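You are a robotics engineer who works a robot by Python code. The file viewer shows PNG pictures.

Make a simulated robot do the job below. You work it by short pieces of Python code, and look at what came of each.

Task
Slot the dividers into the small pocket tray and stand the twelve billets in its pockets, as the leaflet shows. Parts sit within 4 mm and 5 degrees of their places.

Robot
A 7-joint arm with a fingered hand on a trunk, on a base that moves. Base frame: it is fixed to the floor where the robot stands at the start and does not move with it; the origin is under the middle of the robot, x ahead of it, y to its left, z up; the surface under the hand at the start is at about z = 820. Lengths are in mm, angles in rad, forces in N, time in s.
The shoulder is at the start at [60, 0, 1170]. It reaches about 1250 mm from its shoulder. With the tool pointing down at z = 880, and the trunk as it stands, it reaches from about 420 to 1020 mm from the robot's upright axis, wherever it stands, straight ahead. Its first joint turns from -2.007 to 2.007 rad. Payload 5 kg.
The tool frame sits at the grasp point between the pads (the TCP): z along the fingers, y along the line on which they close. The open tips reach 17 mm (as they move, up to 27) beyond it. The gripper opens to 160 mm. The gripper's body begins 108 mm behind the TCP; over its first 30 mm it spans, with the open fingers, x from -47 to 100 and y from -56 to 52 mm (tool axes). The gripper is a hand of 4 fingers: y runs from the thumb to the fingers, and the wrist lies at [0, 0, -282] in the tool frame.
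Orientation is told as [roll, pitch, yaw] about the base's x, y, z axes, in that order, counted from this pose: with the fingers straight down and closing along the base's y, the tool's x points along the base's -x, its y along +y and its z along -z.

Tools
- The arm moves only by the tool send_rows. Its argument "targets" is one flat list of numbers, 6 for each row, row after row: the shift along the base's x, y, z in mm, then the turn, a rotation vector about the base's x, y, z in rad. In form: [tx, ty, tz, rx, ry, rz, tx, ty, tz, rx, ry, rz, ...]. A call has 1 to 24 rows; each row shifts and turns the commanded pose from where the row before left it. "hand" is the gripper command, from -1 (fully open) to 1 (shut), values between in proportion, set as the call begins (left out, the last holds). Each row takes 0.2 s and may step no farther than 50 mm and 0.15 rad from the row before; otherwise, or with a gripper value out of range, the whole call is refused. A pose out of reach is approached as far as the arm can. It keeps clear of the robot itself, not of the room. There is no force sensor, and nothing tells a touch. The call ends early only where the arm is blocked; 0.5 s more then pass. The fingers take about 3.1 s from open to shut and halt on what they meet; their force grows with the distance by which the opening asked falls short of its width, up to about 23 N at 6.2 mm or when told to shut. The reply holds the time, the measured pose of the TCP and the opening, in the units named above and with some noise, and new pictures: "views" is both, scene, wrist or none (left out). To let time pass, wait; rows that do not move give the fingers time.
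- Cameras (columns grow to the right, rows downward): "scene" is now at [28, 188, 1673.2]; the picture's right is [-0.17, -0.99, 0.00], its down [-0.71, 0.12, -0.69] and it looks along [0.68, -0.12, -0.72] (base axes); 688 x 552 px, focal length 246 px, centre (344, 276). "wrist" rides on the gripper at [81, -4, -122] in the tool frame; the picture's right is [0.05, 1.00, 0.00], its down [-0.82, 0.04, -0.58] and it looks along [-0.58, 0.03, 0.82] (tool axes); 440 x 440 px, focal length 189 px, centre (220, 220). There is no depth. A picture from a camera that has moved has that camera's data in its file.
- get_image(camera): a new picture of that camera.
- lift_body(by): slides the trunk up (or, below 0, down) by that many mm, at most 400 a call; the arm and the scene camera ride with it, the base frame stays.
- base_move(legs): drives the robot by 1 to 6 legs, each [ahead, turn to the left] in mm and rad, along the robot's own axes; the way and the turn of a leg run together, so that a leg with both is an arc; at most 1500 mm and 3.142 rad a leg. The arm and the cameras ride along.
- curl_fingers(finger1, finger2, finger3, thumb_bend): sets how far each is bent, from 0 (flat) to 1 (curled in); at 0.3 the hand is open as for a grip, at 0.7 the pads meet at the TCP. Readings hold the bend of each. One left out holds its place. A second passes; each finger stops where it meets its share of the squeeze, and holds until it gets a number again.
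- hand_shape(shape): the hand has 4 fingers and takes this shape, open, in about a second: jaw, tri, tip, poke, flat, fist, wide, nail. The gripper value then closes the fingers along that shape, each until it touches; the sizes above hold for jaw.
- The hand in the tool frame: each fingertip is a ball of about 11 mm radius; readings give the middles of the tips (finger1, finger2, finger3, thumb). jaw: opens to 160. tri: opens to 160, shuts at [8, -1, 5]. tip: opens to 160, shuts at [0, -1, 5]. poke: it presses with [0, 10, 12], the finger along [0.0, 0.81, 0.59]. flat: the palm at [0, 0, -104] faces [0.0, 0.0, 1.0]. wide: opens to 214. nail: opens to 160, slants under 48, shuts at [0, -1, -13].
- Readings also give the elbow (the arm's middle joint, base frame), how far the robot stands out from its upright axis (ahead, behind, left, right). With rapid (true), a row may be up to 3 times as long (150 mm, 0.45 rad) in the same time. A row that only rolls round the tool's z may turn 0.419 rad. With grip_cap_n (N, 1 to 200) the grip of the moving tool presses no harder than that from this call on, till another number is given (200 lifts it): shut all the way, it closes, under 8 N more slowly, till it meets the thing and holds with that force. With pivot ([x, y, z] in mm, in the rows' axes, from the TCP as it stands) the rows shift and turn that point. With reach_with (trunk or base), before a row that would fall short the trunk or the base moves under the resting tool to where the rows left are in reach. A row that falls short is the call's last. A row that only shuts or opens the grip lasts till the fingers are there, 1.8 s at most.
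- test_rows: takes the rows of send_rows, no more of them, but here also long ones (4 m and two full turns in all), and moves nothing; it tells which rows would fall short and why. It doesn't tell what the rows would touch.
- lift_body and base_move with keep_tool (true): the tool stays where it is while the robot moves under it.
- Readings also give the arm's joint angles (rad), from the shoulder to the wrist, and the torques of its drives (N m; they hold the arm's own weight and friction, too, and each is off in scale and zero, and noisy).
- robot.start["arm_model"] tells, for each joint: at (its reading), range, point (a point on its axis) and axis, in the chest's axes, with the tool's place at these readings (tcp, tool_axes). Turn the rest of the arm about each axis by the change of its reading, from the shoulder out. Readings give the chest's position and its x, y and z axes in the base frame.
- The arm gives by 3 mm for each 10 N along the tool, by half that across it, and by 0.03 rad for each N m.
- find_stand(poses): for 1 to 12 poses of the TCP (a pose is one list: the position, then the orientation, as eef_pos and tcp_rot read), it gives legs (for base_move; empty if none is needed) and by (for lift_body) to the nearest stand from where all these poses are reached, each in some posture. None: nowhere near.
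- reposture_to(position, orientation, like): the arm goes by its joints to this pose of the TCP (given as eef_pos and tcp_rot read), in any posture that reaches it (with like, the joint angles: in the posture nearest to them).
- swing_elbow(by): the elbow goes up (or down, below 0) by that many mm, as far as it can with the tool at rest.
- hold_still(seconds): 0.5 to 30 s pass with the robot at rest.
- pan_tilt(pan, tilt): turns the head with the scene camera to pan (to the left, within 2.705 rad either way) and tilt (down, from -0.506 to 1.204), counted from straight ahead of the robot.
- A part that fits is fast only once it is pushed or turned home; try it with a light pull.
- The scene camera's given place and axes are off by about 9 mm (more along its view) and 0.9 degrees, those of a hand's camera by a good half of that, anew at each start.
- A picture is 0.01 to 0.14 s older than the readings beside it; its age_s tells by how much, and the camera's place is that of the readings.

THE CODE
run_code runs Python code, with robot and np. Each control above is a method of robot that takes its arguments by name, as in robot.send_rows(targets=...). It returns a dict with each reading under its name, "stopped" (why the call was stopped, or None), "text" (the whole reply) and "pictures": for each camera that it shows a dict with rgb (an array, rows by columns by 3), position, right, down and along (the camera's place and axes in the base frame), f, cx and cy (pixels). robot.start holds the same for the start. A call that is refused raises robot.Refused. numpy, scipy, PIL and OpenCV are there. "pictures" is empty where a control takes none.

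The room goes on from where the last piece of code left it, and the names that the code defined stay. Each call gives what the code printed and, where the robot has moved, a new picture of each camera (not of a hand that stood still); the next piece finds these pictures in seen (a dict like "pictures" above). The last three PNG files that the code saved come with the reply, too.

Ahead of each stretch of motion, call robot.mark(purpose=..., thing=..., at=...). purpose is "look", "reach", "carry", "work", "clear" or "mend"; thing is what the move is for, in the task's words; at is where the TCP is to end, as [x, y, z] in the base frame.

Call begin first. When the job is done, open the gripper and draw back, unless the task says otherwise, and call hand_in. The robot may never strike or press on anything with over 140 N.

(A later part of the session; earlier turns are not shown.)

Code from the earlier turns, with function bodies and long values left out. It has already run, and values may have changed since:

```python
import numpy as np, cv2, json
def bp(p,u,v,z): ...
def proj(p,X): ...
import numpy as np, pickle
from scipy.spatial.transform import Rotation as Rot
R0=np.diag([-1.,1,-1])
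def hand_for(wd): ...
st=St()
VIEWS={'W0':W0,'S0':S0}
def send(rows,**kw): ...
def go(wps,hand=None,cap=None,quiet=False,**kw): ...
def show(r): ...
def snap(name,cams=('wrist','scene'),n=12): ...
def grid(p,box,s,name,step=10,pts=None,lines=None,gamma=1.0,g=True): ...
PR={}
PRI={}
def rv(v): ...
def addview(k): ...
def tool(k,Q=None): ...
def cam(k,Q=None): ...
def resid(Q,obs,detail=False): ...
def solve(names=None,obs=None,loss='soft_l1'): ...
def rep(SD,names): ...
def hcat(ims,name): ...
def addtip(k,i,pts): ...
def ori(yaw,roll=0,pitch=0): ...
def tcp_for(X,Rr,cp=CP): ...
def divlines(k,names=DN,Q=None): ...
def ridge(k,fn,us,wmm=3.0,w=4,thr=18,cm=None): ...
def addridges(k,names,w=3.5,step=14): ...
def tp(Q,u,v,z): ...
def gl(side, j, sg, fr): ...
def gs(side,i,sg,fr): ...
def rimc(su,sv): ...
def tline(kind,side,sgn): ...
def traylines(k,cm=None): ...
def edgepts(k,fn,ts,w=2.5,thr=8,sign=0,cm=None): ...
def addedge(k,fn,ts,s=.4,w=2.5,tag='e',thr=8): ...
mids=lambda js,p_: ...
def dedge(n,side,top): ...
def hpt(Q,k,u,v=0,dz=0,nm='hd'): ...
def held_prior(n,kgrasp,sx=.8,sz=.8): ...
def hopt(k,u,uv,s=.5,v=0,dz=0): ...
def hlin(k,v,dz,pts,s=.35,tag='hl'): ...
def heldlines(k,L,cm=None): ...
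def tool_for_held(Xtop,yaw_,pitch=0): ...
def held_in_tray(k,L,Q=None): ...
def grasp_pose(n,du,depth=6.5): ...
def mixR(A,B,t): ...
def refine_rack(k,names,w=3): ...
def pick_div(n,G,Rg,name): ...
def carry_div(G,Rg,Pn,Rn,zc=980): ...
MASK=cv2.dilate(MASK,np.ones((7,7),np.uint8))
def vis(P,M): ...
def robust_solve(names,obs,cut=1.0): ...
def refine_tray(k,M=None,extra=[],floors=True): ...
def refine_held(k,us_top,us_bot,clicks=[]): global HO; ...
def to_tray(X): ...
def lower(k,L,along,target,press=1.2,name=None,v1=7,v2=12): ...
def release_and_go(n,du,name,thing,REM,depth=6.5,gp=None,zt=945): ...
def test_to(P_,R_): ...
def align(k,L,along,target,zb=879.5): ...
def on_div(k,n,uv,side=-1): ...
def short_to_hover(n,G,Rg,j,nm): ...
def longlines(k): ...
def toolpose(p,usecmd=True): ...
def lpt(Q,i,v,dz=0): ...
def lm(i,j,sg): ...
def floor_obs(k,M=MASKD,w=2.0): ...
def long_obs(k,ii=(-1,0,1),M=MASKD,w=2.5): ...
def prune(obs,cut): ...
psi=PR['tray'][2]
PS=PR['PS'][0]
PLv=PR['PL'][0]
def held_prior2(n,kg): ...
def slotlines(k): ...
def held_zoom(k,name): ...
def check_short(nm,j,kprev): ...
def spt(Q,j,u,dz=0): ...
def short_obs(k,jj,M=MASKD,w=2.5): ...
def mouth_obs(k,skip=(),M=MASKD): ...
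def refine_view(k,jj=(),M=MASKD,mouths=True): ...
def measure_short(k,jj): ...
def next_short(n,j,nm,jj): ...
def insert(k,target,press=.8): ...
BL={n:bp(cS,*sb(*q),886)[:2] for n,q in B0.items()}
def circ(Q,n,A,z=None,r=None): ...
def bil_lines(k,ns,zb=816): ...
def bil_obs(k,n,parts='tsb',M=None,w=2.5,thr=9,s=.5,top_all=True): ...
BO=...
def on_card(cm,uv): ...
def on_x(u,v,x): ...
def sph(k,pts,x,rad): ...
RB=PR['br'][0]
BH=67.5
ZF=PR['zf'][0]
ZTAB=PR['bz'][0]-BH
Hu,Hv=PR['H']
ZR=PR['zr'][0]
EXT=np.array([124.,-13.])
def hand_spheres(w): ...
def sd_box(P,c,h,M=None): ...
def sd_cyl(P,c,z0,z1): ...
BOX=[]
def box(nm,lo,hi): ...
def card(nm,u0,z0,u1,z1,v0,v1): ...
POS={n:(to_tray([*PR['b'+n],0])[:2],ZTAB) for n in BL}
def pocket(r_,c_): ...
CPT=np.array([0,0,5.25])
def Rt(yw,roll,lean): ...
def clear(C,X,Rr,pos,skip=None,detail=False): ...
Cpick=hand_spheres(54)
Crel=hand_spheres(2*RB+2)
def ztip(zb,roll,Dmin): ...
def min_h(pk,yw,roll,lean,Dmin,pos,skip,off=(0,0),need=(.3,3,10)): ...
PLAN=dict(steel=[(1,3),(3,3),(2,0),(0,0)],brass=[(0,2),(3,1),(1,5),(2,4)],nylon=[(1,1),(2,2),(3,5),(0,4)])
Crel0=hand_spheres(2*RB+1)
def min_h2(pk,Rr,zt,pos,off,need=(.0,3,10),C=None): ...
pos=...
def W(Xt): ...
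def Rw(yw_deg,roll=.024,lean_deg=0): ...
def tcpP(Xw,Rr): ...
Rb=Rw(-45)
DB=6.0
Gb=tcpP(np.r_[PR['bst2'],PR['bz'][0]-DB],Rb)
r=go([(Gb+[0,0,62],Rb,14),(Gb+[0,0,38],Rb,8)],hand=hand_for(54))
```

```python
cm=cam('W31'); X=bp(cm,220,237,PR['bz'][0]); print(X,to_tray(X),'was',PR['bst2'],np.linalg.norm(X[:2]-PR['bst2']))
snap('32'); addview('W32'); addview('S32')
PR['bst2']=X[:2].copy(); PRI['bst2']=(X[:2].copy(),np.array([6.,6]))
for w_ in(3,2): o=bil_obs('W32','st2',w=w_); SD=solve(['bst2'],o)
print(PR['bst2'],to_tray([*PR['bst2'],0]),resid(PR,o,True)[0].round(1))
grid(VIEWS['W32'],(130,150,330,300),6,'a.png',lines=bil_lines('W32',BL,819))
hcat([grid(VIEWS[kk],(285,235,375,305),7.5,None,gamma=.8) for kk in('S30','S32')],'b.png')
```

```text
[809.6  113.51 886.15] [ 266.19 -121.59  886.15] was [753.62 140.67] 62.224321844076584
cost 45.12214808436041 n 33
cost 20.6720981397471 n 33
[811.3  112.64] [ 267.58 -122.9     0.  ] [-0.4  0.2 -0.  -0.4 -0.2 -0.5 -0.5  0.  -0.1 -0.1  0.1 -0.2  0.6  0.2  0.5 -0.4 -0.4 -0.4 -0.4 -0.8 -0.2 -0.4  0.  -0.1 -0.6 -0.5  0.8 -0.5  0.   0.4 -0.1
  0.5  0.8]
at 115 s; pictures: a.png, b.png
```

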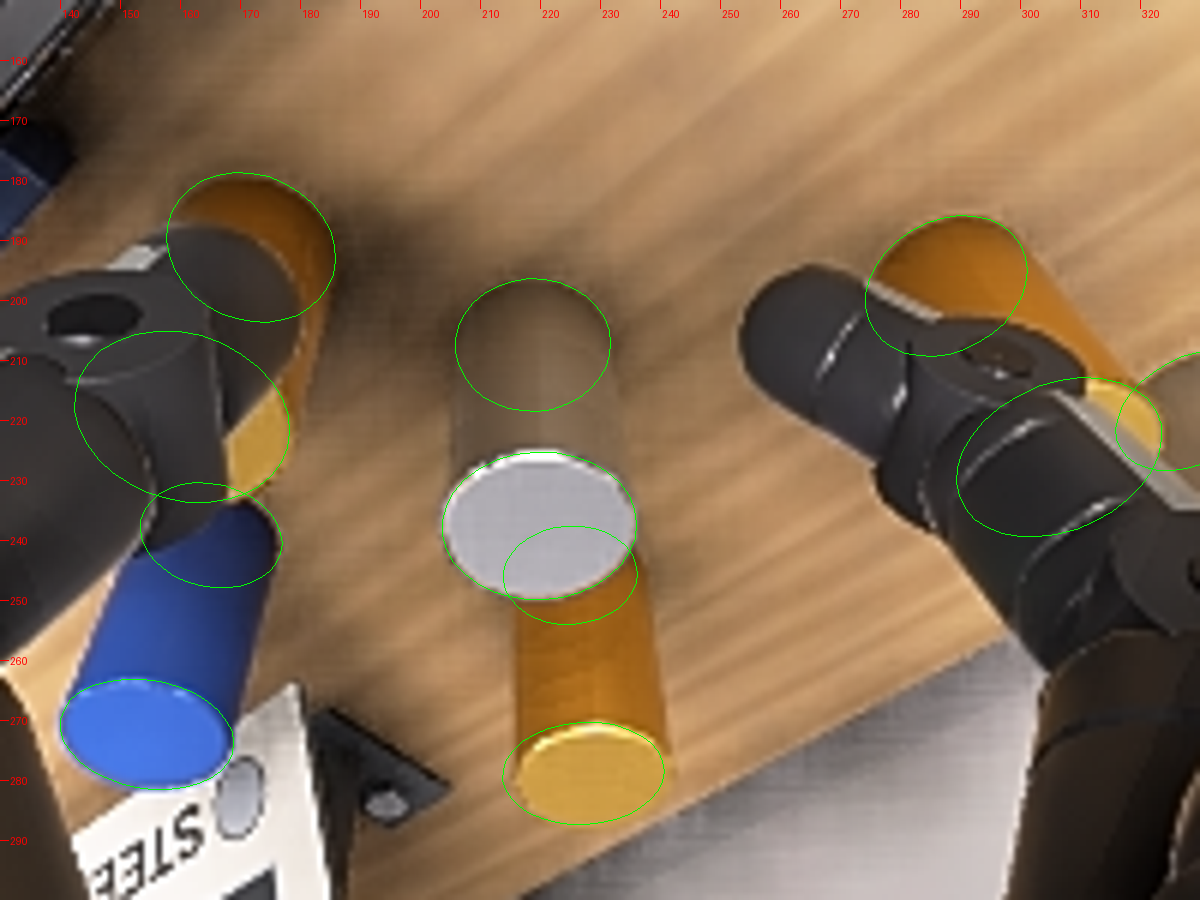

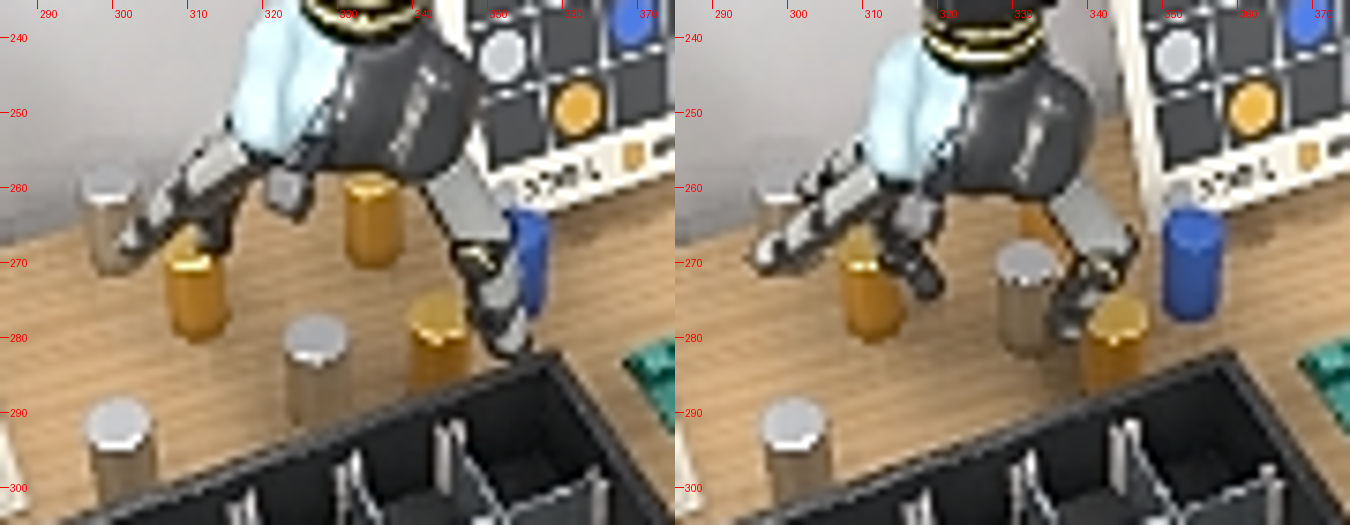

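```python
def tips_now():
    r_=robot.test_rows(targets=[0,0,0,0,0,0]); ft=[v for k_,v in r_.items() if 'fingertips' in k_][0]; return (np.array(ft)-st.p)@(st.R.as_matrix()@R0)
print(tips_now())
NOM=np.zeros((440,440),np.uint8)
for kk,jj in(('W30',(-2,-1,0)),('W32',(-2,-1))): refine_view(kk,jj,M=MASK,mouths=False)
BO=[o for o in BO if o[5]!='st2']
for it in range(2):
    new=[]
    for kk,n in[('W30','st3'),('W30','br3'),('W30','br2'),('W30','ny1'),('W32','st3'),('W32','st2'),('W32','br2'),('W32','ny1')]: new+=bil_obs(kk,n,'ts' if n in('br2','ny1') and kk=='W32' else 'tsb',w=2.5)
    SD=solve(['br','bz','ztab']+['b'+n for n in BL],[o for o in BO if not(o[0]=='W1' and o[5]=='br2')]+new)
rep(SD,['br','bz','ztab','bst2','bst3','bbr2','bbr3','bny1'])
print([(o[0],o[5],len(e),round(float(np.sqrt((e**2).mean())),2)) for o,e in zip(new,resid(PR,new,True))])
POS={n:(to_tray([*PR['b'+n],0])[:2],ZTAB) for n in BL}
EXT=np.array([123.,-12.]); Cpick=hand_spheres(54)
for y in range(-120,91,15): print(y,clear(Cpick,np.r_[POS['st2'][0],PR['bz'][0]-DB],Rt(np.radians(y),.024,0),POS,'st2',True))
```

```text
[[ 30.2  121.05 -10.7 ]
 [  0.1   32.25   5.17]
 [-30.21 121.06 -11.7 ]
 [ -0.06 -45.17   4.32]]
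cost 20.000385671122764 n 63
cost 19.953148169466566 n 63
   [('flu1', 17, -0.0), ('flv-1', 14, 0.01), ('T0', 6, 0.26), ('T1', 9, -0.2), ('S-2', 8, 0.2), ('S-1', 6, 0.21), ('S0', 3, -1.08)] mouths []
  act-cmd [-0.13  0.31  0.75] [ 3.1   3.77 -0.19] sd [0.22 0.27 0.28]
cost 15.982695204284695 n 39
cost 96.84521153105473 n 33
   [('flu1', 12, -0.55), ('flv-1', 8, 0.23), ('T1', 6, 0.59), ('S-2', 4, 0.42), ('S-1', 3, -0.61)] mouths []
  act-cmd [2.18 1.42 3.22] [ 5.16  1.14 -9.81] sd [0.2  0.33 0.37]
cost 844.9275194240521 n 995
cost 926.109664166375 n 1011
br [18.9371] +- [0.0333]
bz [886.0558] +- [0.0953]
ztab [818.307] +- [0.2428]
bst2 [815.534  112.8317] +- [0.2231 0.1791]
bst3 [706.3556 256.6012] +- [0.0902 0.0731]
bbr2 [888.6608  90.6301] +- [0.3155 0.1756]
bbr3 [760.0125  66.4181] +- [0.1924 0.1504]
bny1 [827.5842   7.4806] +- [0.1835 0.1405]
[('W30', 'st3', 36, 0.58), ('W30', 'br3', 37, 0.41), ('W30', 'br2', 37, 0.61), ('W30', 'ny1', 37, 0.56), ('W32', 'st3', 9, 1.37), ('W32', 'st2', 33, 0.62), ('W32', 'br2', 18, 1.16), ('W32', 'ny1', 23, 1.4)]
-120 [(2.7, 'br2'), (9.0, 'plan'), (39.4, 'br2')]
-105 [(7.2, 'br2'), (21.0, 'br2'), (40.3, 'br2')]
-90 [(5.3, 'br3'), (27.7, 'br2'), (38.5, 'br3')]
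-75 [(-1.1, 'br3'), (26.6, 'st1'), (37.4, 'br3')]
-60 [(-1.6, 'br3'), (14.6, 'br1'), (37.4, 'br3')]
-45 [(4.1, 'br3'), (6.0, 'br1'), (38.1, 'br3')]
-30 [(13.7, 'br3'), (12.3, 'br1'), (42.7, 'br3')]
-15 [(23.7, 'br1'), (6.2, 'br1'), (39.8, 'plan')]
0 [(26.9, 'plan'), (17.1, 'br1'), (27.1, 'plan')]
15 [(18.7, 'plan'), (30.7, 'st3'), (18.7, 'plan')]
30 [(10.8, 'br2'), (25.0, 'rim'), (19.4, 'plan')]
45 [(3.7, 'br2'), (5.6, 'rim'), (28.5, 'plan')]
60 [(1.8, 'br2'), (-2.9, 'rim'), (37.4, 'br2')]
75 [(6.2, 'br2'), (-3.0, 'rim'), (38.0, 'br2')]
90 [(6.8, 'br3'), (-3.0, 'rim'), (35.4, 'plan')]
at 115 s; pictures: scene, wrist
```

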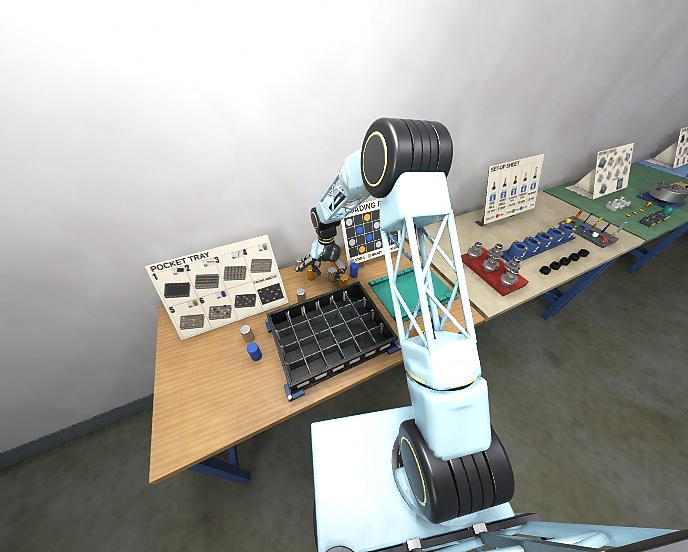

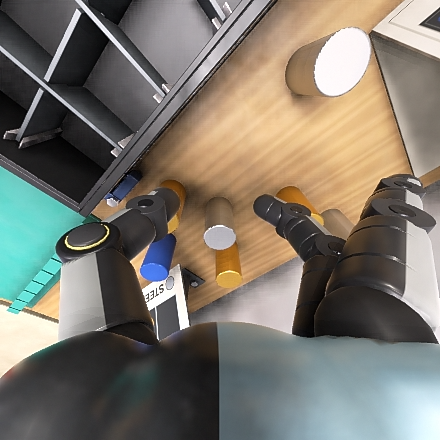

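```python
def occl(cm,X,skip=None):
    """True where the world points are hidden by the rim or a billet"""
    o=to_tray(cm['position']); Xt=to_tray(X); hid=np.zeros(len(Xt),bool)
    for i,x in enumerate(Xt):
        d=o-x; d/=np.linalg.norm(d); Pp=x+np.arange(3,90,2.)[:,None]*d
        hid[i]=any(sd_box(Pp,c,h,M).min()<1 for nm,c,h,M in BOX if nm=='rim') or any(sd_cyl(Pp,c,z,z+BH).min()<2.5 for n,(c,z) in POS.items() if n!=skip)
    return hid
def hand_mask(k,held=False):
    r=VIEWS[k]['read']; C=hand_spheres(max(r['grip_width'],0)); t,R=tool(k); cm=cam(k); M=np.zeros((440,440),np.uint8); M[322:]=1
    C=C[(C[:,2]>-113)]; X=C[:,:3]@R.T+t; dz=(X-cm['position'])@cm['along']
    for q,z_,r_ in zip(proj(cm,X),dz,C[:,3]):
        if z_>25: cv2.circle(M,(int(q[0]),int(q[1])),int((r_+1)*cm['f']/z_*1.15+3),1,-1)
    if held: cv2.fillPoly(M,[np.array([(192,145),(248,145),(250,228),(190,228)],np.int32)],1)
    return M
def grid_obs(k,M,w=3):
    cm=cam(k); obs=[]
    for tag,fn,ts in [('T%d'%i,(lambda i:lambda Q,t:lpt(Q,i,t))(i),[j*PLv+d*PLv for j in range(-3,3) for d in(.27,.5,.73)]) for i in(-1,0,1)]+[('S%d'%j,(lambda j:lambda Q,t:spt(Q,j,t))(j),[i*PS+d*PS for i in range(-2,2) for d in(.27,.5,.73)]) for j in range(-2,3)]:
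        ts=np.array(ts); ts=ts[~occl(cm,fn(PR,ts))]
        pts=vis(ridge(k,lambda t:fn(PR,t),ts,w=w,thr=12),M)
        if len(pts)>1: obs.append((k,(lambda fn:lambda Q:fn(Q,[-100,0]))(fn),'l',pts,.6,tag))
    return obs
def refine_grid(k,held=False,quiet=False):
    PR['v'+k]=np.zeros(6); PRI['v'+k]=(np.zeros(6),np.array([.6,.6,.5,.0015,.0015,.0015])); M=hand_mask(k,held)
    for w_ in(3,2.2):
        obs=prune(grid_obs(k,M,w_),.8)
        if not obs: return np.zeros((0,2))
        SD=solve(['v'+k],obs)
    t,R=tool(k); print('  ',[(o[5],len(e),round(float(np.median(e)),1)) for o,e in zip(obs,resid(PR,obs,True))]); print('  act-cmd',t-VIEWS[k]['cmd'][0],Rot.from_matrix(R@R0@VIEWS[k]['cmd'][1].as_matrix().T).as_rotvec()*1000)
    VIEWS[k]['gobs']=obs
    return np.vstack([o[3] for o in obs])
for kk in('W30','W32'): refine_grid(kk)
PR['bst2']=np.array([811.3,112.6])
for it in range(2):
    new=[]
    for kk,n in[('W30','st3'),('W30','br3'),('W30','br2'),('W30','ny1'),('W32','st3'),('W32','st2'),('W32','br2'),('W32','ny1')]: new+=bil_obs(kk,n,'ts' if n in('br2','ny1') and kk=='W32' else 'tsb',w=2.5)
    SD=solve(['br','bz','ztab']+['b'+n for n in BL],[o for o in BO if not(o[0]=='W1' and o[5]=='br2')]+new)
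rep(SD,['br','bz','ztab','bst2','bst3','bbr2','bbr3','bny1'])
print([(o[0],o[5],len(e),round(float(np.sqrt((e**2).mean())),2)) for o,e in zip(new,resid(PR,new,True))])
POS={n:(to_tray([*PR['b'+n],0])[:2],ZTAB) for n in BL}
Rb=Rw(-30); Gb=tcpP(np.r_[PR['bst2'],PR['bz'][0]-DB],Rb)
robot.mark(purpose='reach',thing='steel billet',at=list(map(float,Gb)))
r=go([(Gb+[0,0,30],Rb,25)],wmax=.1); print(r['fingertips'],r['bend'])
snap('33'); addview('W33'); addview('S33')
grid(VIEWS['W33'],(0,0,440,440),3,'a.png',step=20,lines=bil_lines('W33',BL,819))
```

```text
cost 15.155606283553398 n 32
cost 14.979334577661076 n 32
   [('T0', 6, 0.4), ('T1', 9, -0.3), ('S-2', 8, 0.2), ('S-1', 6, 0.3), ('S0', 3, -0.8)]
  act-cmd [-0.41  0.19  0.27] [2.79 2.79 0.19]
cost 1.7362480691231328 n 13
cost 1.7860018104413917 n 13
   [('T1', 6, -0.0), ('S-2', 4, -0.0), ('S-1', 3, 0.2)]
  act-cmd [0.39 0.42 0.09] [ 4.44  1.9  -4.28]
cost 796.6035305718838 n 1039
cost 778.978359246329 n 1041
br [18.86] +- [0.0306]
bz [886.1681] +- [0.089]
ztab [818.6683] +- [0.2312]
bst2 [811.5521 113.1407] +- [0.2112 0.1678]
bst3 [706.264  256.8281] +- [0.0677 0.0671]
bbr2 [886.9936  91.0847] +- [0.2679 0.1599]
bbr3 [759.6506  66.4915] +- [0.19   0.1511]
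bny1 [826.614    7.6847] +- [0.1687 0.1328]
[('W30', 'st3', 35, 0.51), ('W30', 'br3', 36, 0.4), ('W30', 'br2', 35, 0.4), ('W30', 'ny1', 37, 0.48), ('W32', 'st3', 35, 0.97), ('W32', 'st2', 34, 0.53), ('W32', 'br2', 23, 0.73), ('W32', 'ny1', 25, 0.45)]
t 116.0 pos [812.4, 113.4, 914.7] rot [0.025, 0.002, -0.243] cmd [811.52 113.02 915.42] [ 0.024   0.     -0.2386] grip 55.0
[[30.5, 125.1, -15.0], [0.0, 37.2, 5.9], [-29.2, 124.4, -15.5], [-0.8, -40.4, 4.1]] [0.01, 0.57, 0.02, 0.56]
at 116 s; pictures: scene, wrist, a.png
```

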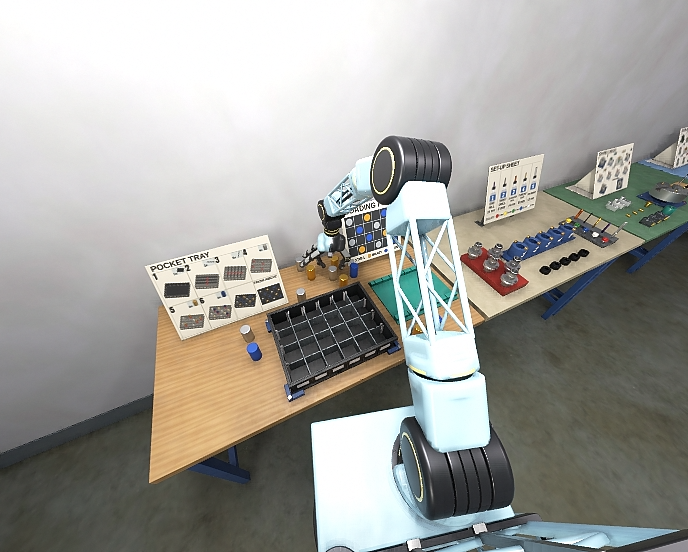

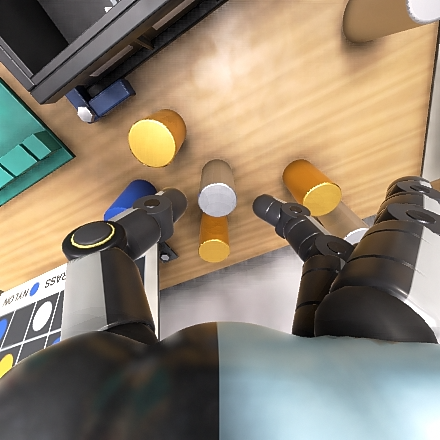

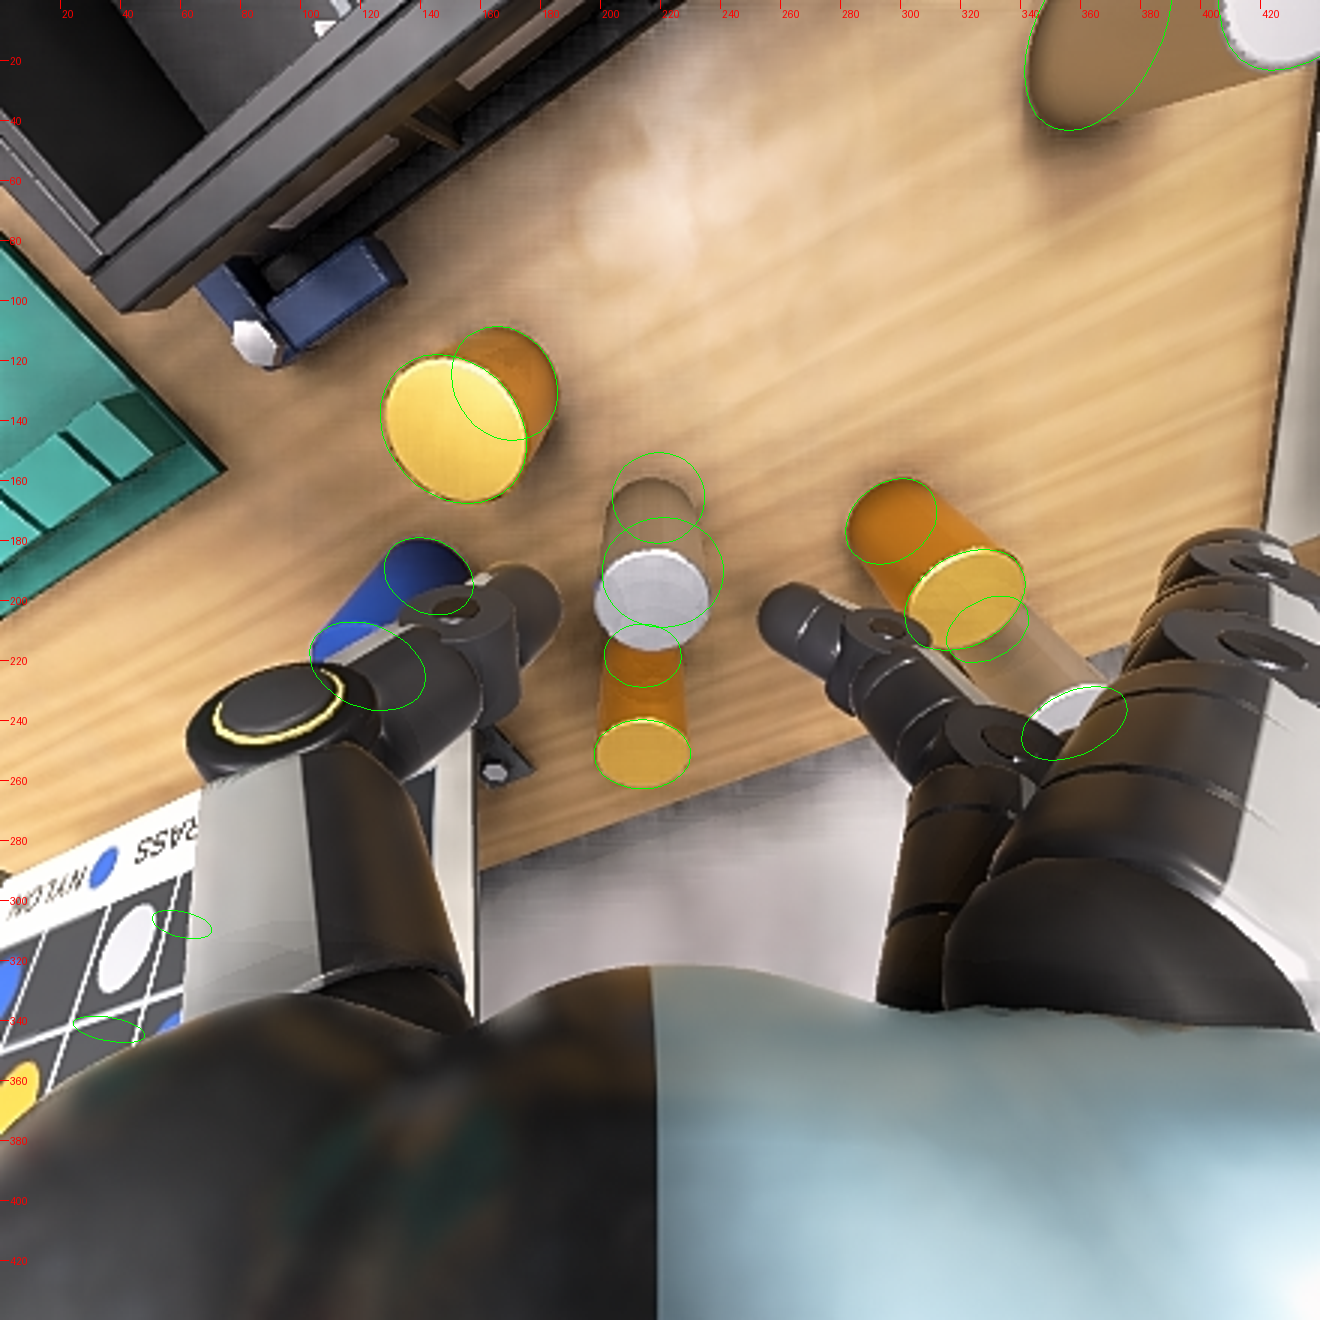

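```python
def fit_billet(k,n,uv=None,parts='tsb',M=None,ws=(3,2)):
    if uv is not None: PR['b'+n]=bp(cam(k),*uv,PR['bz'][0])[:2]
    PRI['b'+n]=(PR['b'+n].copy(),np.array([6.,6]))
    for w_ in ws: o=bil_obs(k,n,parts,M,w=w_); solve(['b'+n],o)
    e=resid(PR,o,True)[0]; print(n,PR['b'+n],'n',len(e),'rms',np.sqrt((e**2).mean()).round(2)); POS[n]=(to_tray([*PR['b'+n],0])[:2],ZTAB); return PR['b'+n].copy()
fit_billet('W33','st2',(217.3,200))
r=robot.hold_still(seconds=1.0); st.last=r; show(r); print(r['fingertips'])
snap('34',('wrist',)); addview('W34'); fit_billet('W34','st2')
grid(VIEWS['W34'],(120,110,350,280),5,'a.png',lines=bil_lines('W34',BL,819))
```

```text
cost 32.45446349143032 n 36
cost 26.391333577015452 n 36
st2 [820.52 108.16] n 36 rms 0.47
t 117.0 pos [812.3, 113.3, 914.8] rot [0.025, 0.0, -0.243] cmd [811.52 113.02 915.42] [ 0.024   0.     -0.2386] grip 55.0
[[30.5, 125.1, -15.0], [0.0, 37.2, 5.9], [-29.2, 124.4, -15.5], [-0.8, -40.4, 4.1]]
cost 41.42871470624639 n 35
cost 23.178543637728577 n 36
st2 [820.82 108.16] n 36 rms 0.44
at 117 s; pictures: scene, wrist, a.png
```

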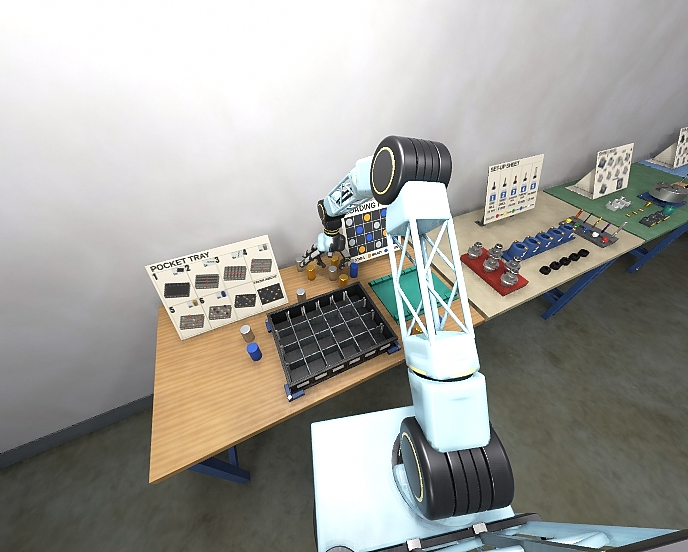

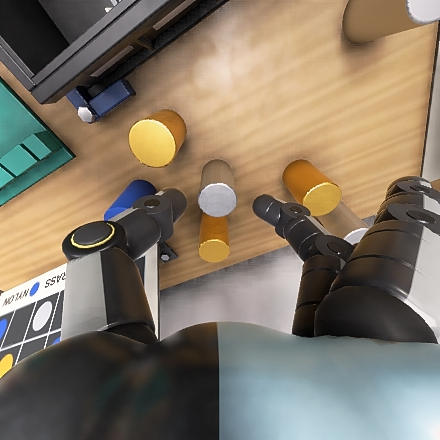

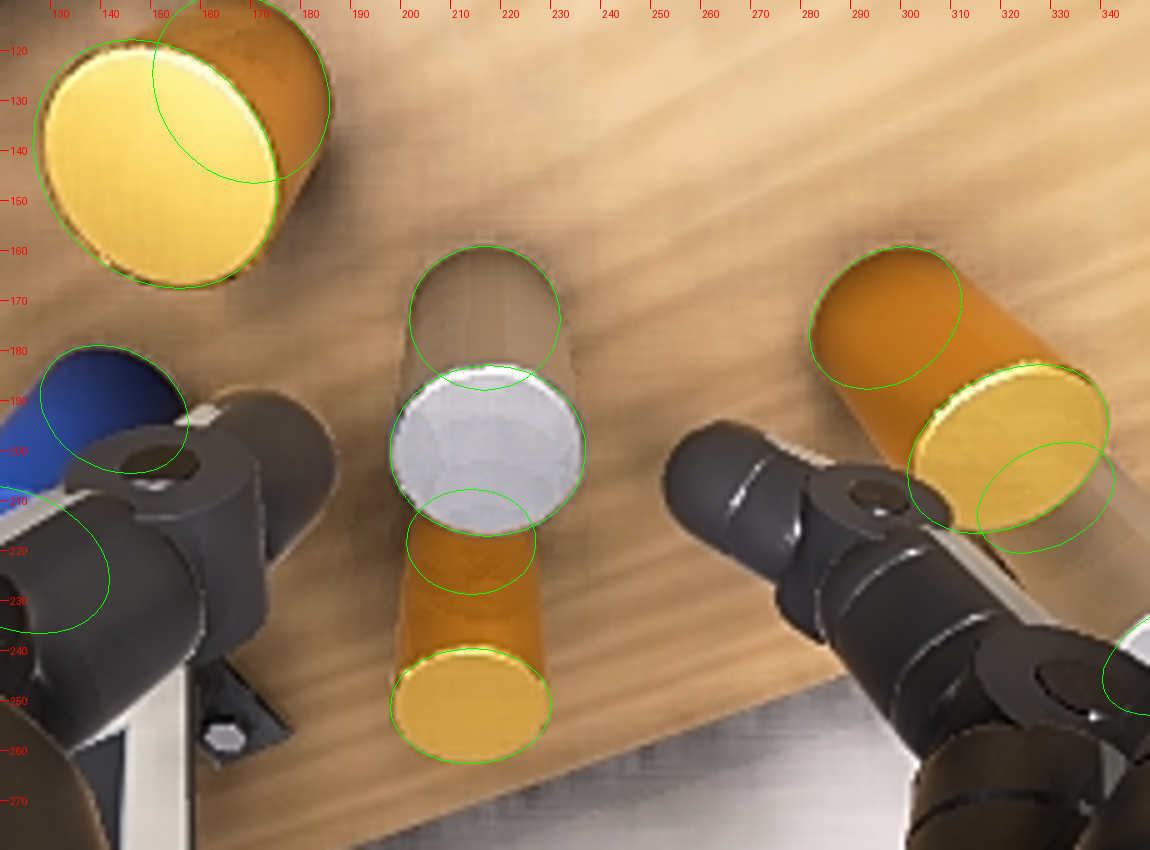

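```python
EXT=np.array([125.,-15.]); Cpick=hand_spheres(54); Crel=hand_spheres(2*RB+2); CPT=np.array([0,-.5,5.1])
print(clear(Cpick,np.r_[POS['st2'][0],PR['bz'][0]-DB],Rt(np.radians(-30),.024,0),POS,'st2',True))
def grab(n,k,Rb,DB=6.0,cap=200):
    t,R=tool(k); off=(VIEWS[k]['cmd'][0]-t); off[2]*=.5
    Gb=tcpP(np.r_[PR['b'+n],PR['bz'][0]-DB],Rb)+off
    r=go([(np.r_[Gb[:2],Gb[2]+20],Rb,12),(Gb,Rb,10)],ease=False)
    r=send([np.zeros(6)],hand=1,grip_cap_n=cap); show(r); print(r['fingertips'],r['joint torques']); return Gb
Gb=grab('st2','W34',Rb)
snap('35',('wrist',)); addview('W35')
grid(VIEWS['W35'],(120,110,350,280),5,'a.png',lines=bil_lines('W35',BL,819))
```

```text
[(19.1, 'br3'), (12.5, 'br1'), (38.9, 'plan')]
t 118.3 pos [820.4, 109.2, 886.0] rot [0.025, 0.002, -0.243] cmd [820.41 109.1  885.55] [ 0.024   0.     -0.2386] grip 55.0
t 120.7 pos [819.9, 109.6, 885.6] rot [0.028, 0.002, -0.24] cmd [820.41 109.1  885.55] [ 0.024   0.     -0.2386] grip 32.8
[[30.4, 105.7, -0.6], [0.6, 26.6, 6.2], [-29.8, 99.2, 2.6], [-0.1, -28.5, 4.6]] [-0.73, -48.03, 1.92, -13.11, -0.17, -0.39, 0.45]
at 121 s; pictures: scene, wrist, a.png
```

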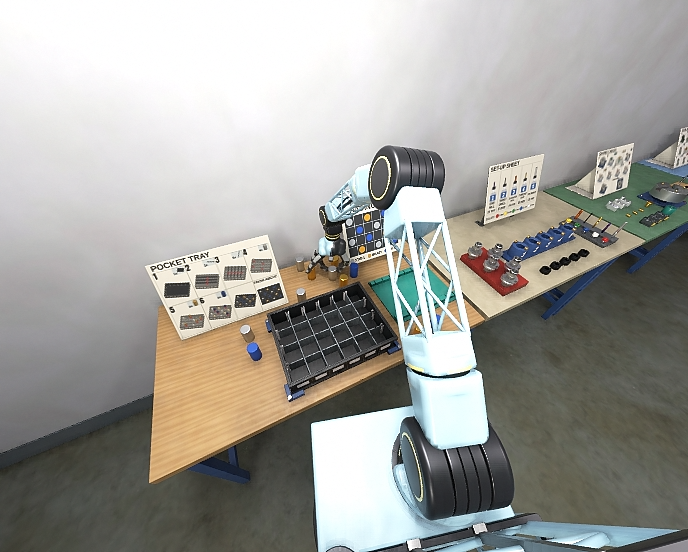

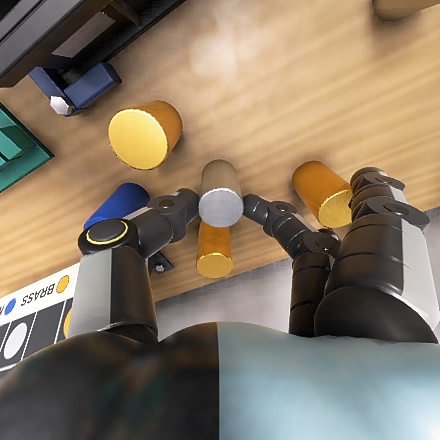

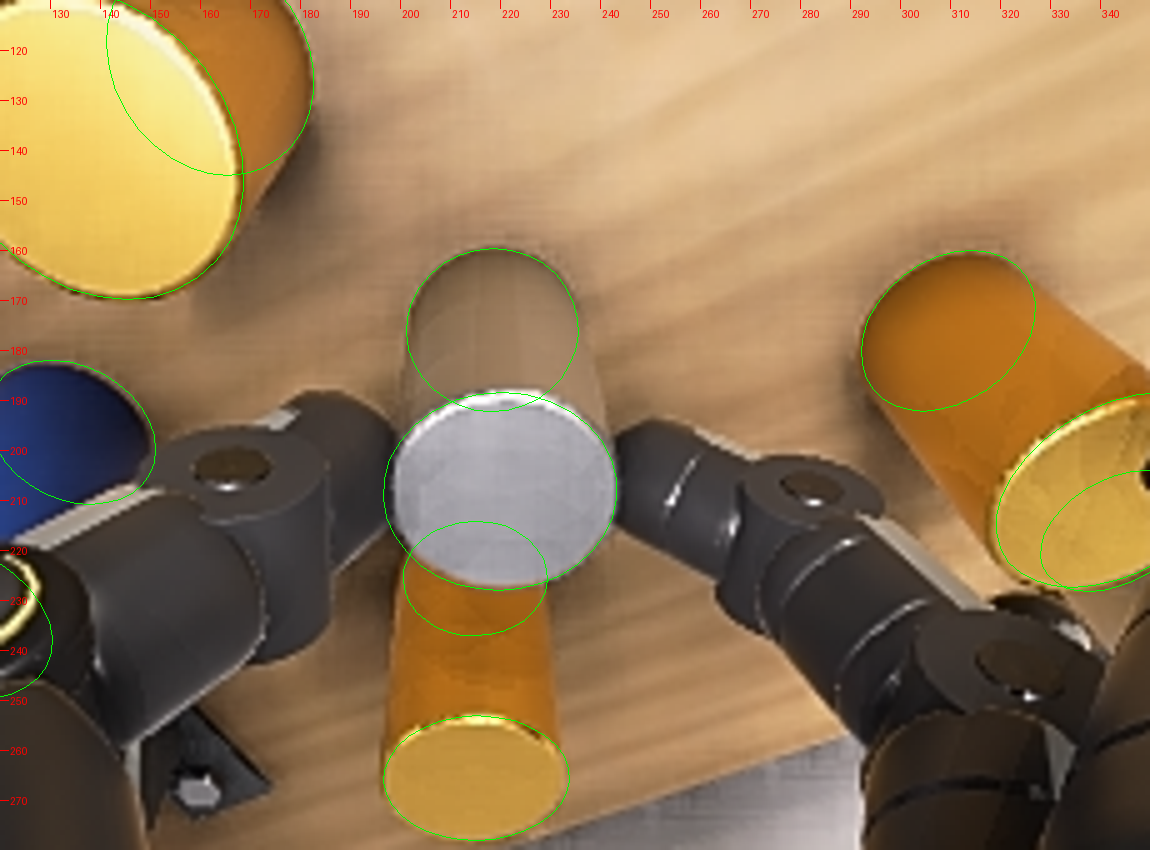

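```python
print(st.last['text']); print(tips_now())
t,R=tool('W35'); print('br1 in tool',(np.r_[PR['bbr1'],886.1]-t)@R)
b0=PR['bbr1'].copy(); fit_billet('W35','br1',parts='sb'); print(b0); PR['bbr1']=b0
snap('35',('scene',))
hcat([grid(VIEWS[kk],(285,235,375,305),7.5,None,gamma=.8) for kk in('S33','S35')],'b.png')
grid(VIEWS['W35'],(280,140,440,280),8,'a.png',lines=bil_lines('W35',['br1','st1'],819),gamma=.7)
```

```text
time_s: 120.7
eef_pos: [819.9, 109.6, 885.6]
tcp_rot: [0.028, 0.002, -0.24]
grip_width: 32.8
shape: tip
bend: [0.17, 0.63, 0.23, 0.62]
fingertips: [[30.4, 105.7, -0.6], [0.6, 26.6, 6.2], [-29.8, 99.2, 2.6], [-0.1, -28.5, 4.6]]
joint angles: [0.037, 0.881, 0.26, 1.487, -0.244, 0.796, -1.03]
joint torques: [-0.73, -48.03, 1.92, -13.11, -0.17, -0.39, 0.45]
elbow: [474.9, -4.4, 1454.2]
joints allow a turn about the tool's z of: [4.887, -2.443]
trunk travel left (down, up): [-525.0, 465.0]
robot x, y, heading: [3.3, -1.8, 0.001]
stands out: [887.0, 310.0, 350.0, 350.0]
chest position: [-0.1, 0.5, 1170.1]
chest axes: [[1.0, 0.0002, -0.0002], [-0.0002, 1.0, -0.0002], [0.0002, 0.0002, 1.0]]
head pan, tilt: [-0.171, 0.805]
[[ 29.79 103.8    1.04]
 [  0.45  25.37   6.16]
 [-29.59  96.59   2.86]
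 [  0.56 -29.16   3.85]]
br1 in tool [  4.12 100.18   2.07]
cost 28.859600869422394 n 18
cost 9.85172253748403 n 17
br1 [840.42 206.13] n 17 rms 0.4
[840.34 207.42]
at 121 s; pictures: scene, wrist, b.png, a.png
```

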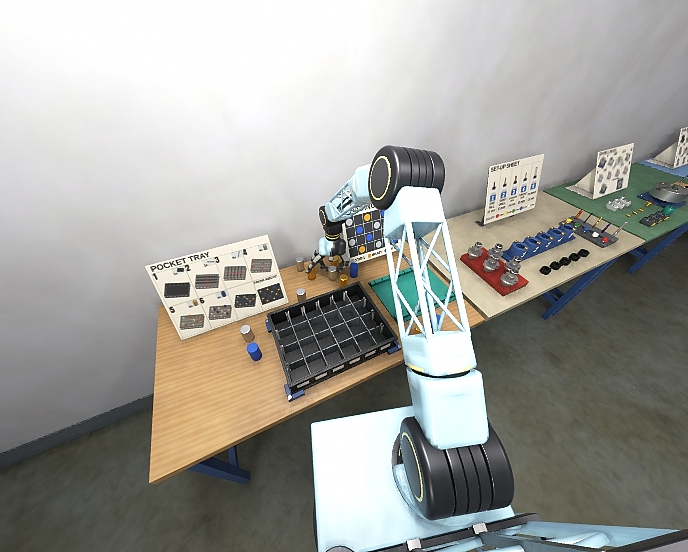

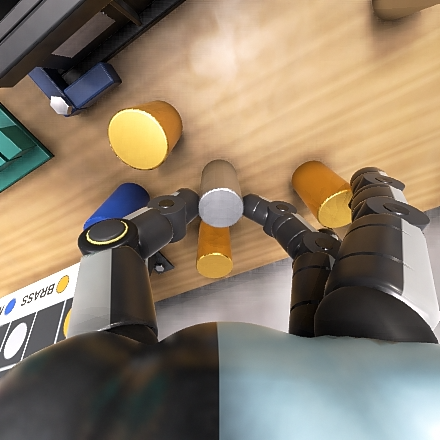

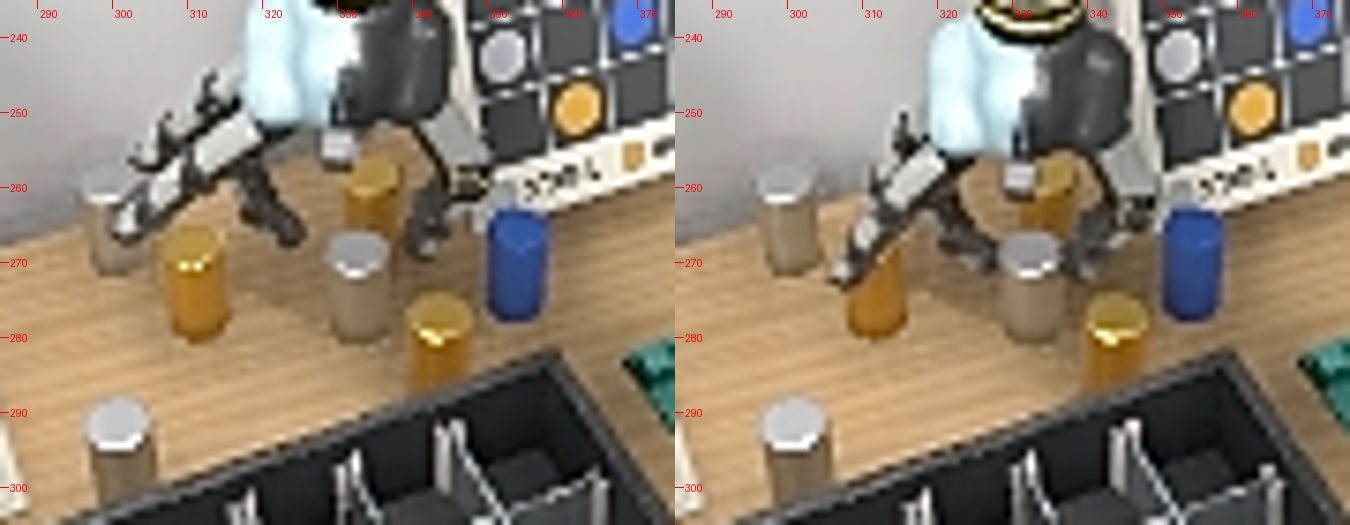

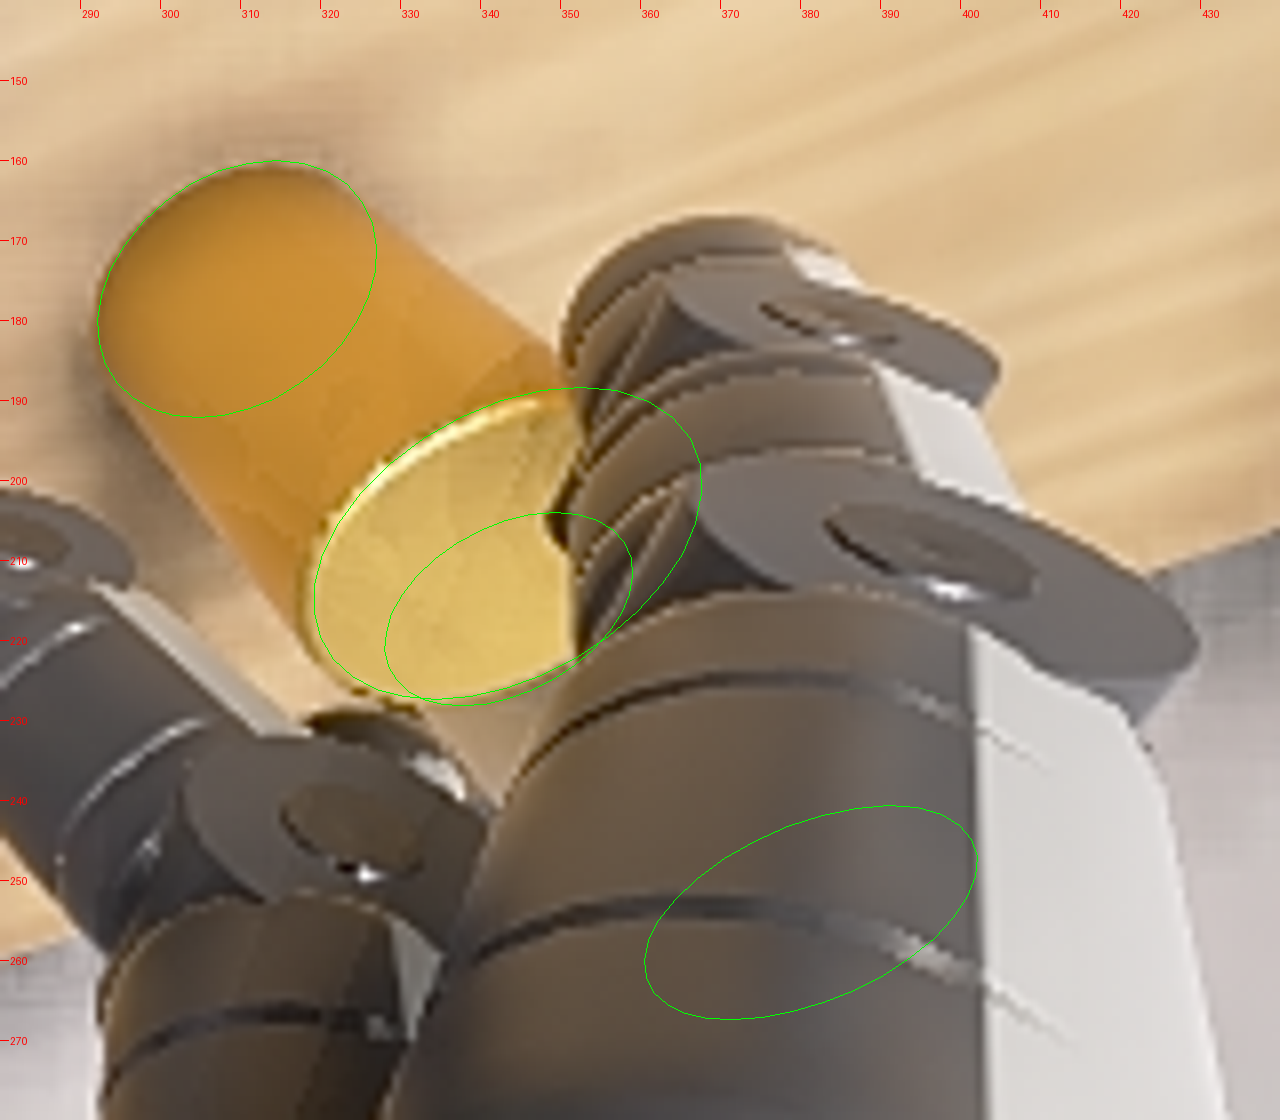

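```python
robot.mark(purpose='mend',thing='steel billet',at=list(map(float,st.p)))
r=robot.curl_fingers(finger1=0,finger2=.78,finger3=0,thumb_bend=.78); st.last=r; print(r['text'])
snap('36',('wrist',)); addview('W36'); print(tips_now())
grid(VIEWS['W36'],(120,110,440,280),4,'a.png',lines=bil_lines('W36',BL,819))
```

```text
time_s: 121.9
eef_pos: [821.5, 108.1, 887.4]
tcp_rot: [0.022, 0.0, -0.242]
grip_width: 140.0
shape: fingers
bend: [0.01, 0.6, 0.0, 0.66]
fingertips: [[29.7, 124.2, -15.3], [0.8, 30.1, 7.5], [-29.7, 124.3, -14.3], [0.2, -25.4, 7.7]]
joint angles: [0.033, 0.88, 0.257, 1.485, -0.246, 0.801, -1.025]
joint torques: [-4.18, -43.31, 6.3, -11.86, 0.52, -0.48, 0.14]
elbow: [470.7, -2.5, 1458.0]
trunk travel left (down, up): [-525.0, 465.0]
robot x, y, heading: [3.3, -1.8, 0.001]
stands out: [894.0, 310.0, 350.0, 350.0]
chest position: [-0.4, 0.3, 1170.2]
chest axes: [[1.0, -0.0002, 0.0], [0.0002, 1.0, 0.0], [0.0, 0.0, 1.0]]
head pan, tilt: [-0.171, 0.805]
[[ 29.66 124.8  -14.46]
 [  0.43  29.45   8.25]
 [-30.01 124.9  -14.46]
 [  0.53 -25.11   6.95]]
at 122 s; pictures: scene, wrist, a.png
```

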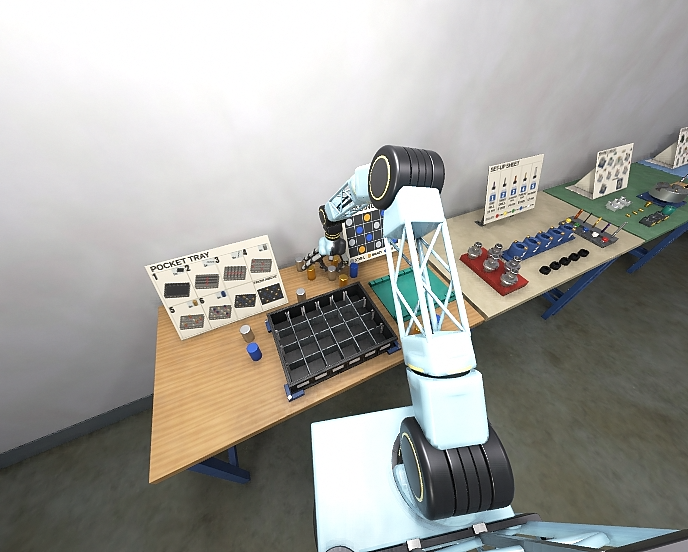

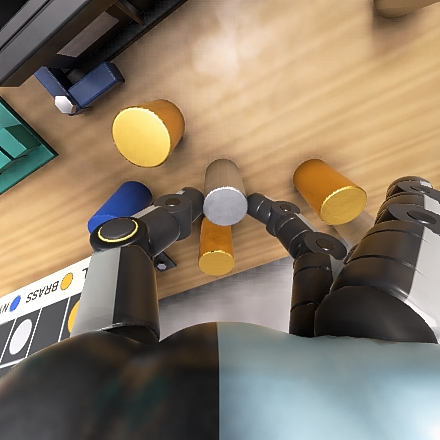

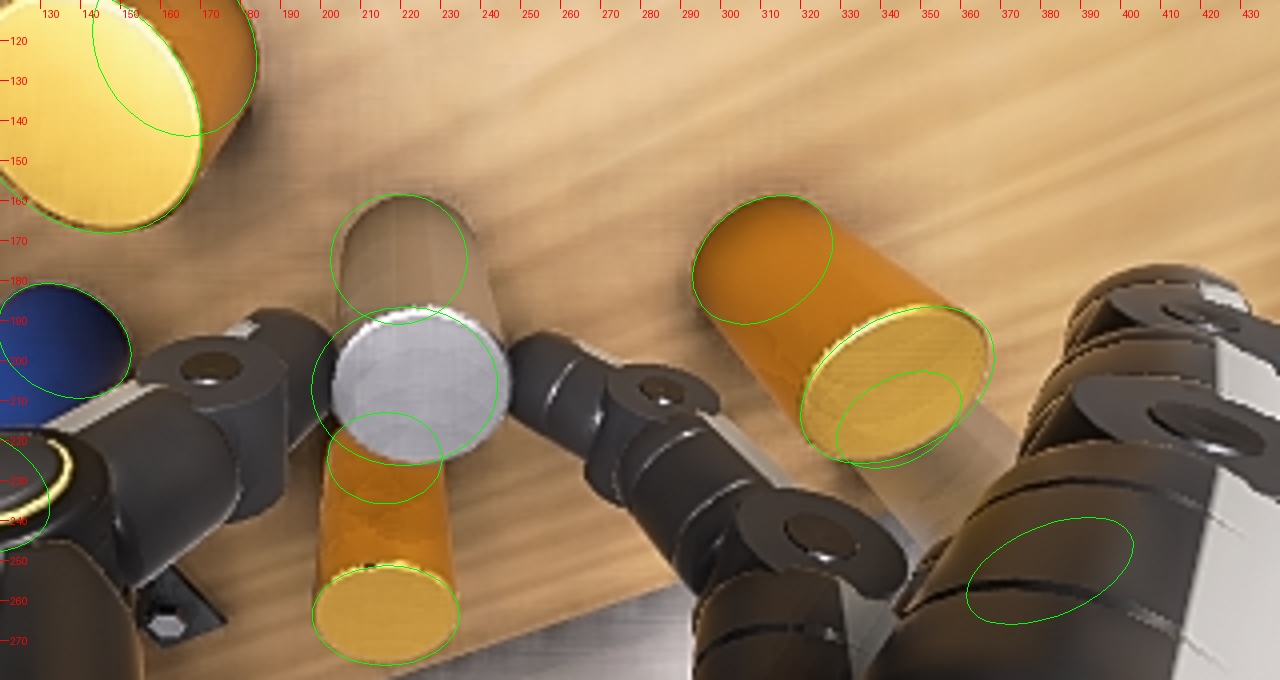

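```python
Pk=W([*pocket(1,3),ZF+BH-DB])
robot.mark(purpose='carry',thing='steel billet',at=list(map(float,tcpP(Pk,Rw(-45)))))
r=go([(st.p+[0,0,25],st.R,9)],ease=False); print(r['fingertips'],r['joint torques'])
snap('37'); addview('W37'); addview('S37')
hcat([grid(VIEWS[kk],(170,140,280,250),6,None) for kk in('W36','W37')],'a.png')
```

```text
t 123.1 pos [821.0, 109.5, 910.4] rot [0.022, 0.001, -0.242] cmd [820.41 109.1  910.55] [ 0.024   0.     -0.2386] grip 139.7
[[29.8, 125.0, -16.3], [-0.8, 30.7, 9.4], [-29.7, 124.3, -14.3], [0.2, -25.4, 7.7]] [-1.93, -47.94, 5.05, -15.32, -0.02, -0.1, 0.09]
at 123 s; pictures: scene, wrist, a.png
```

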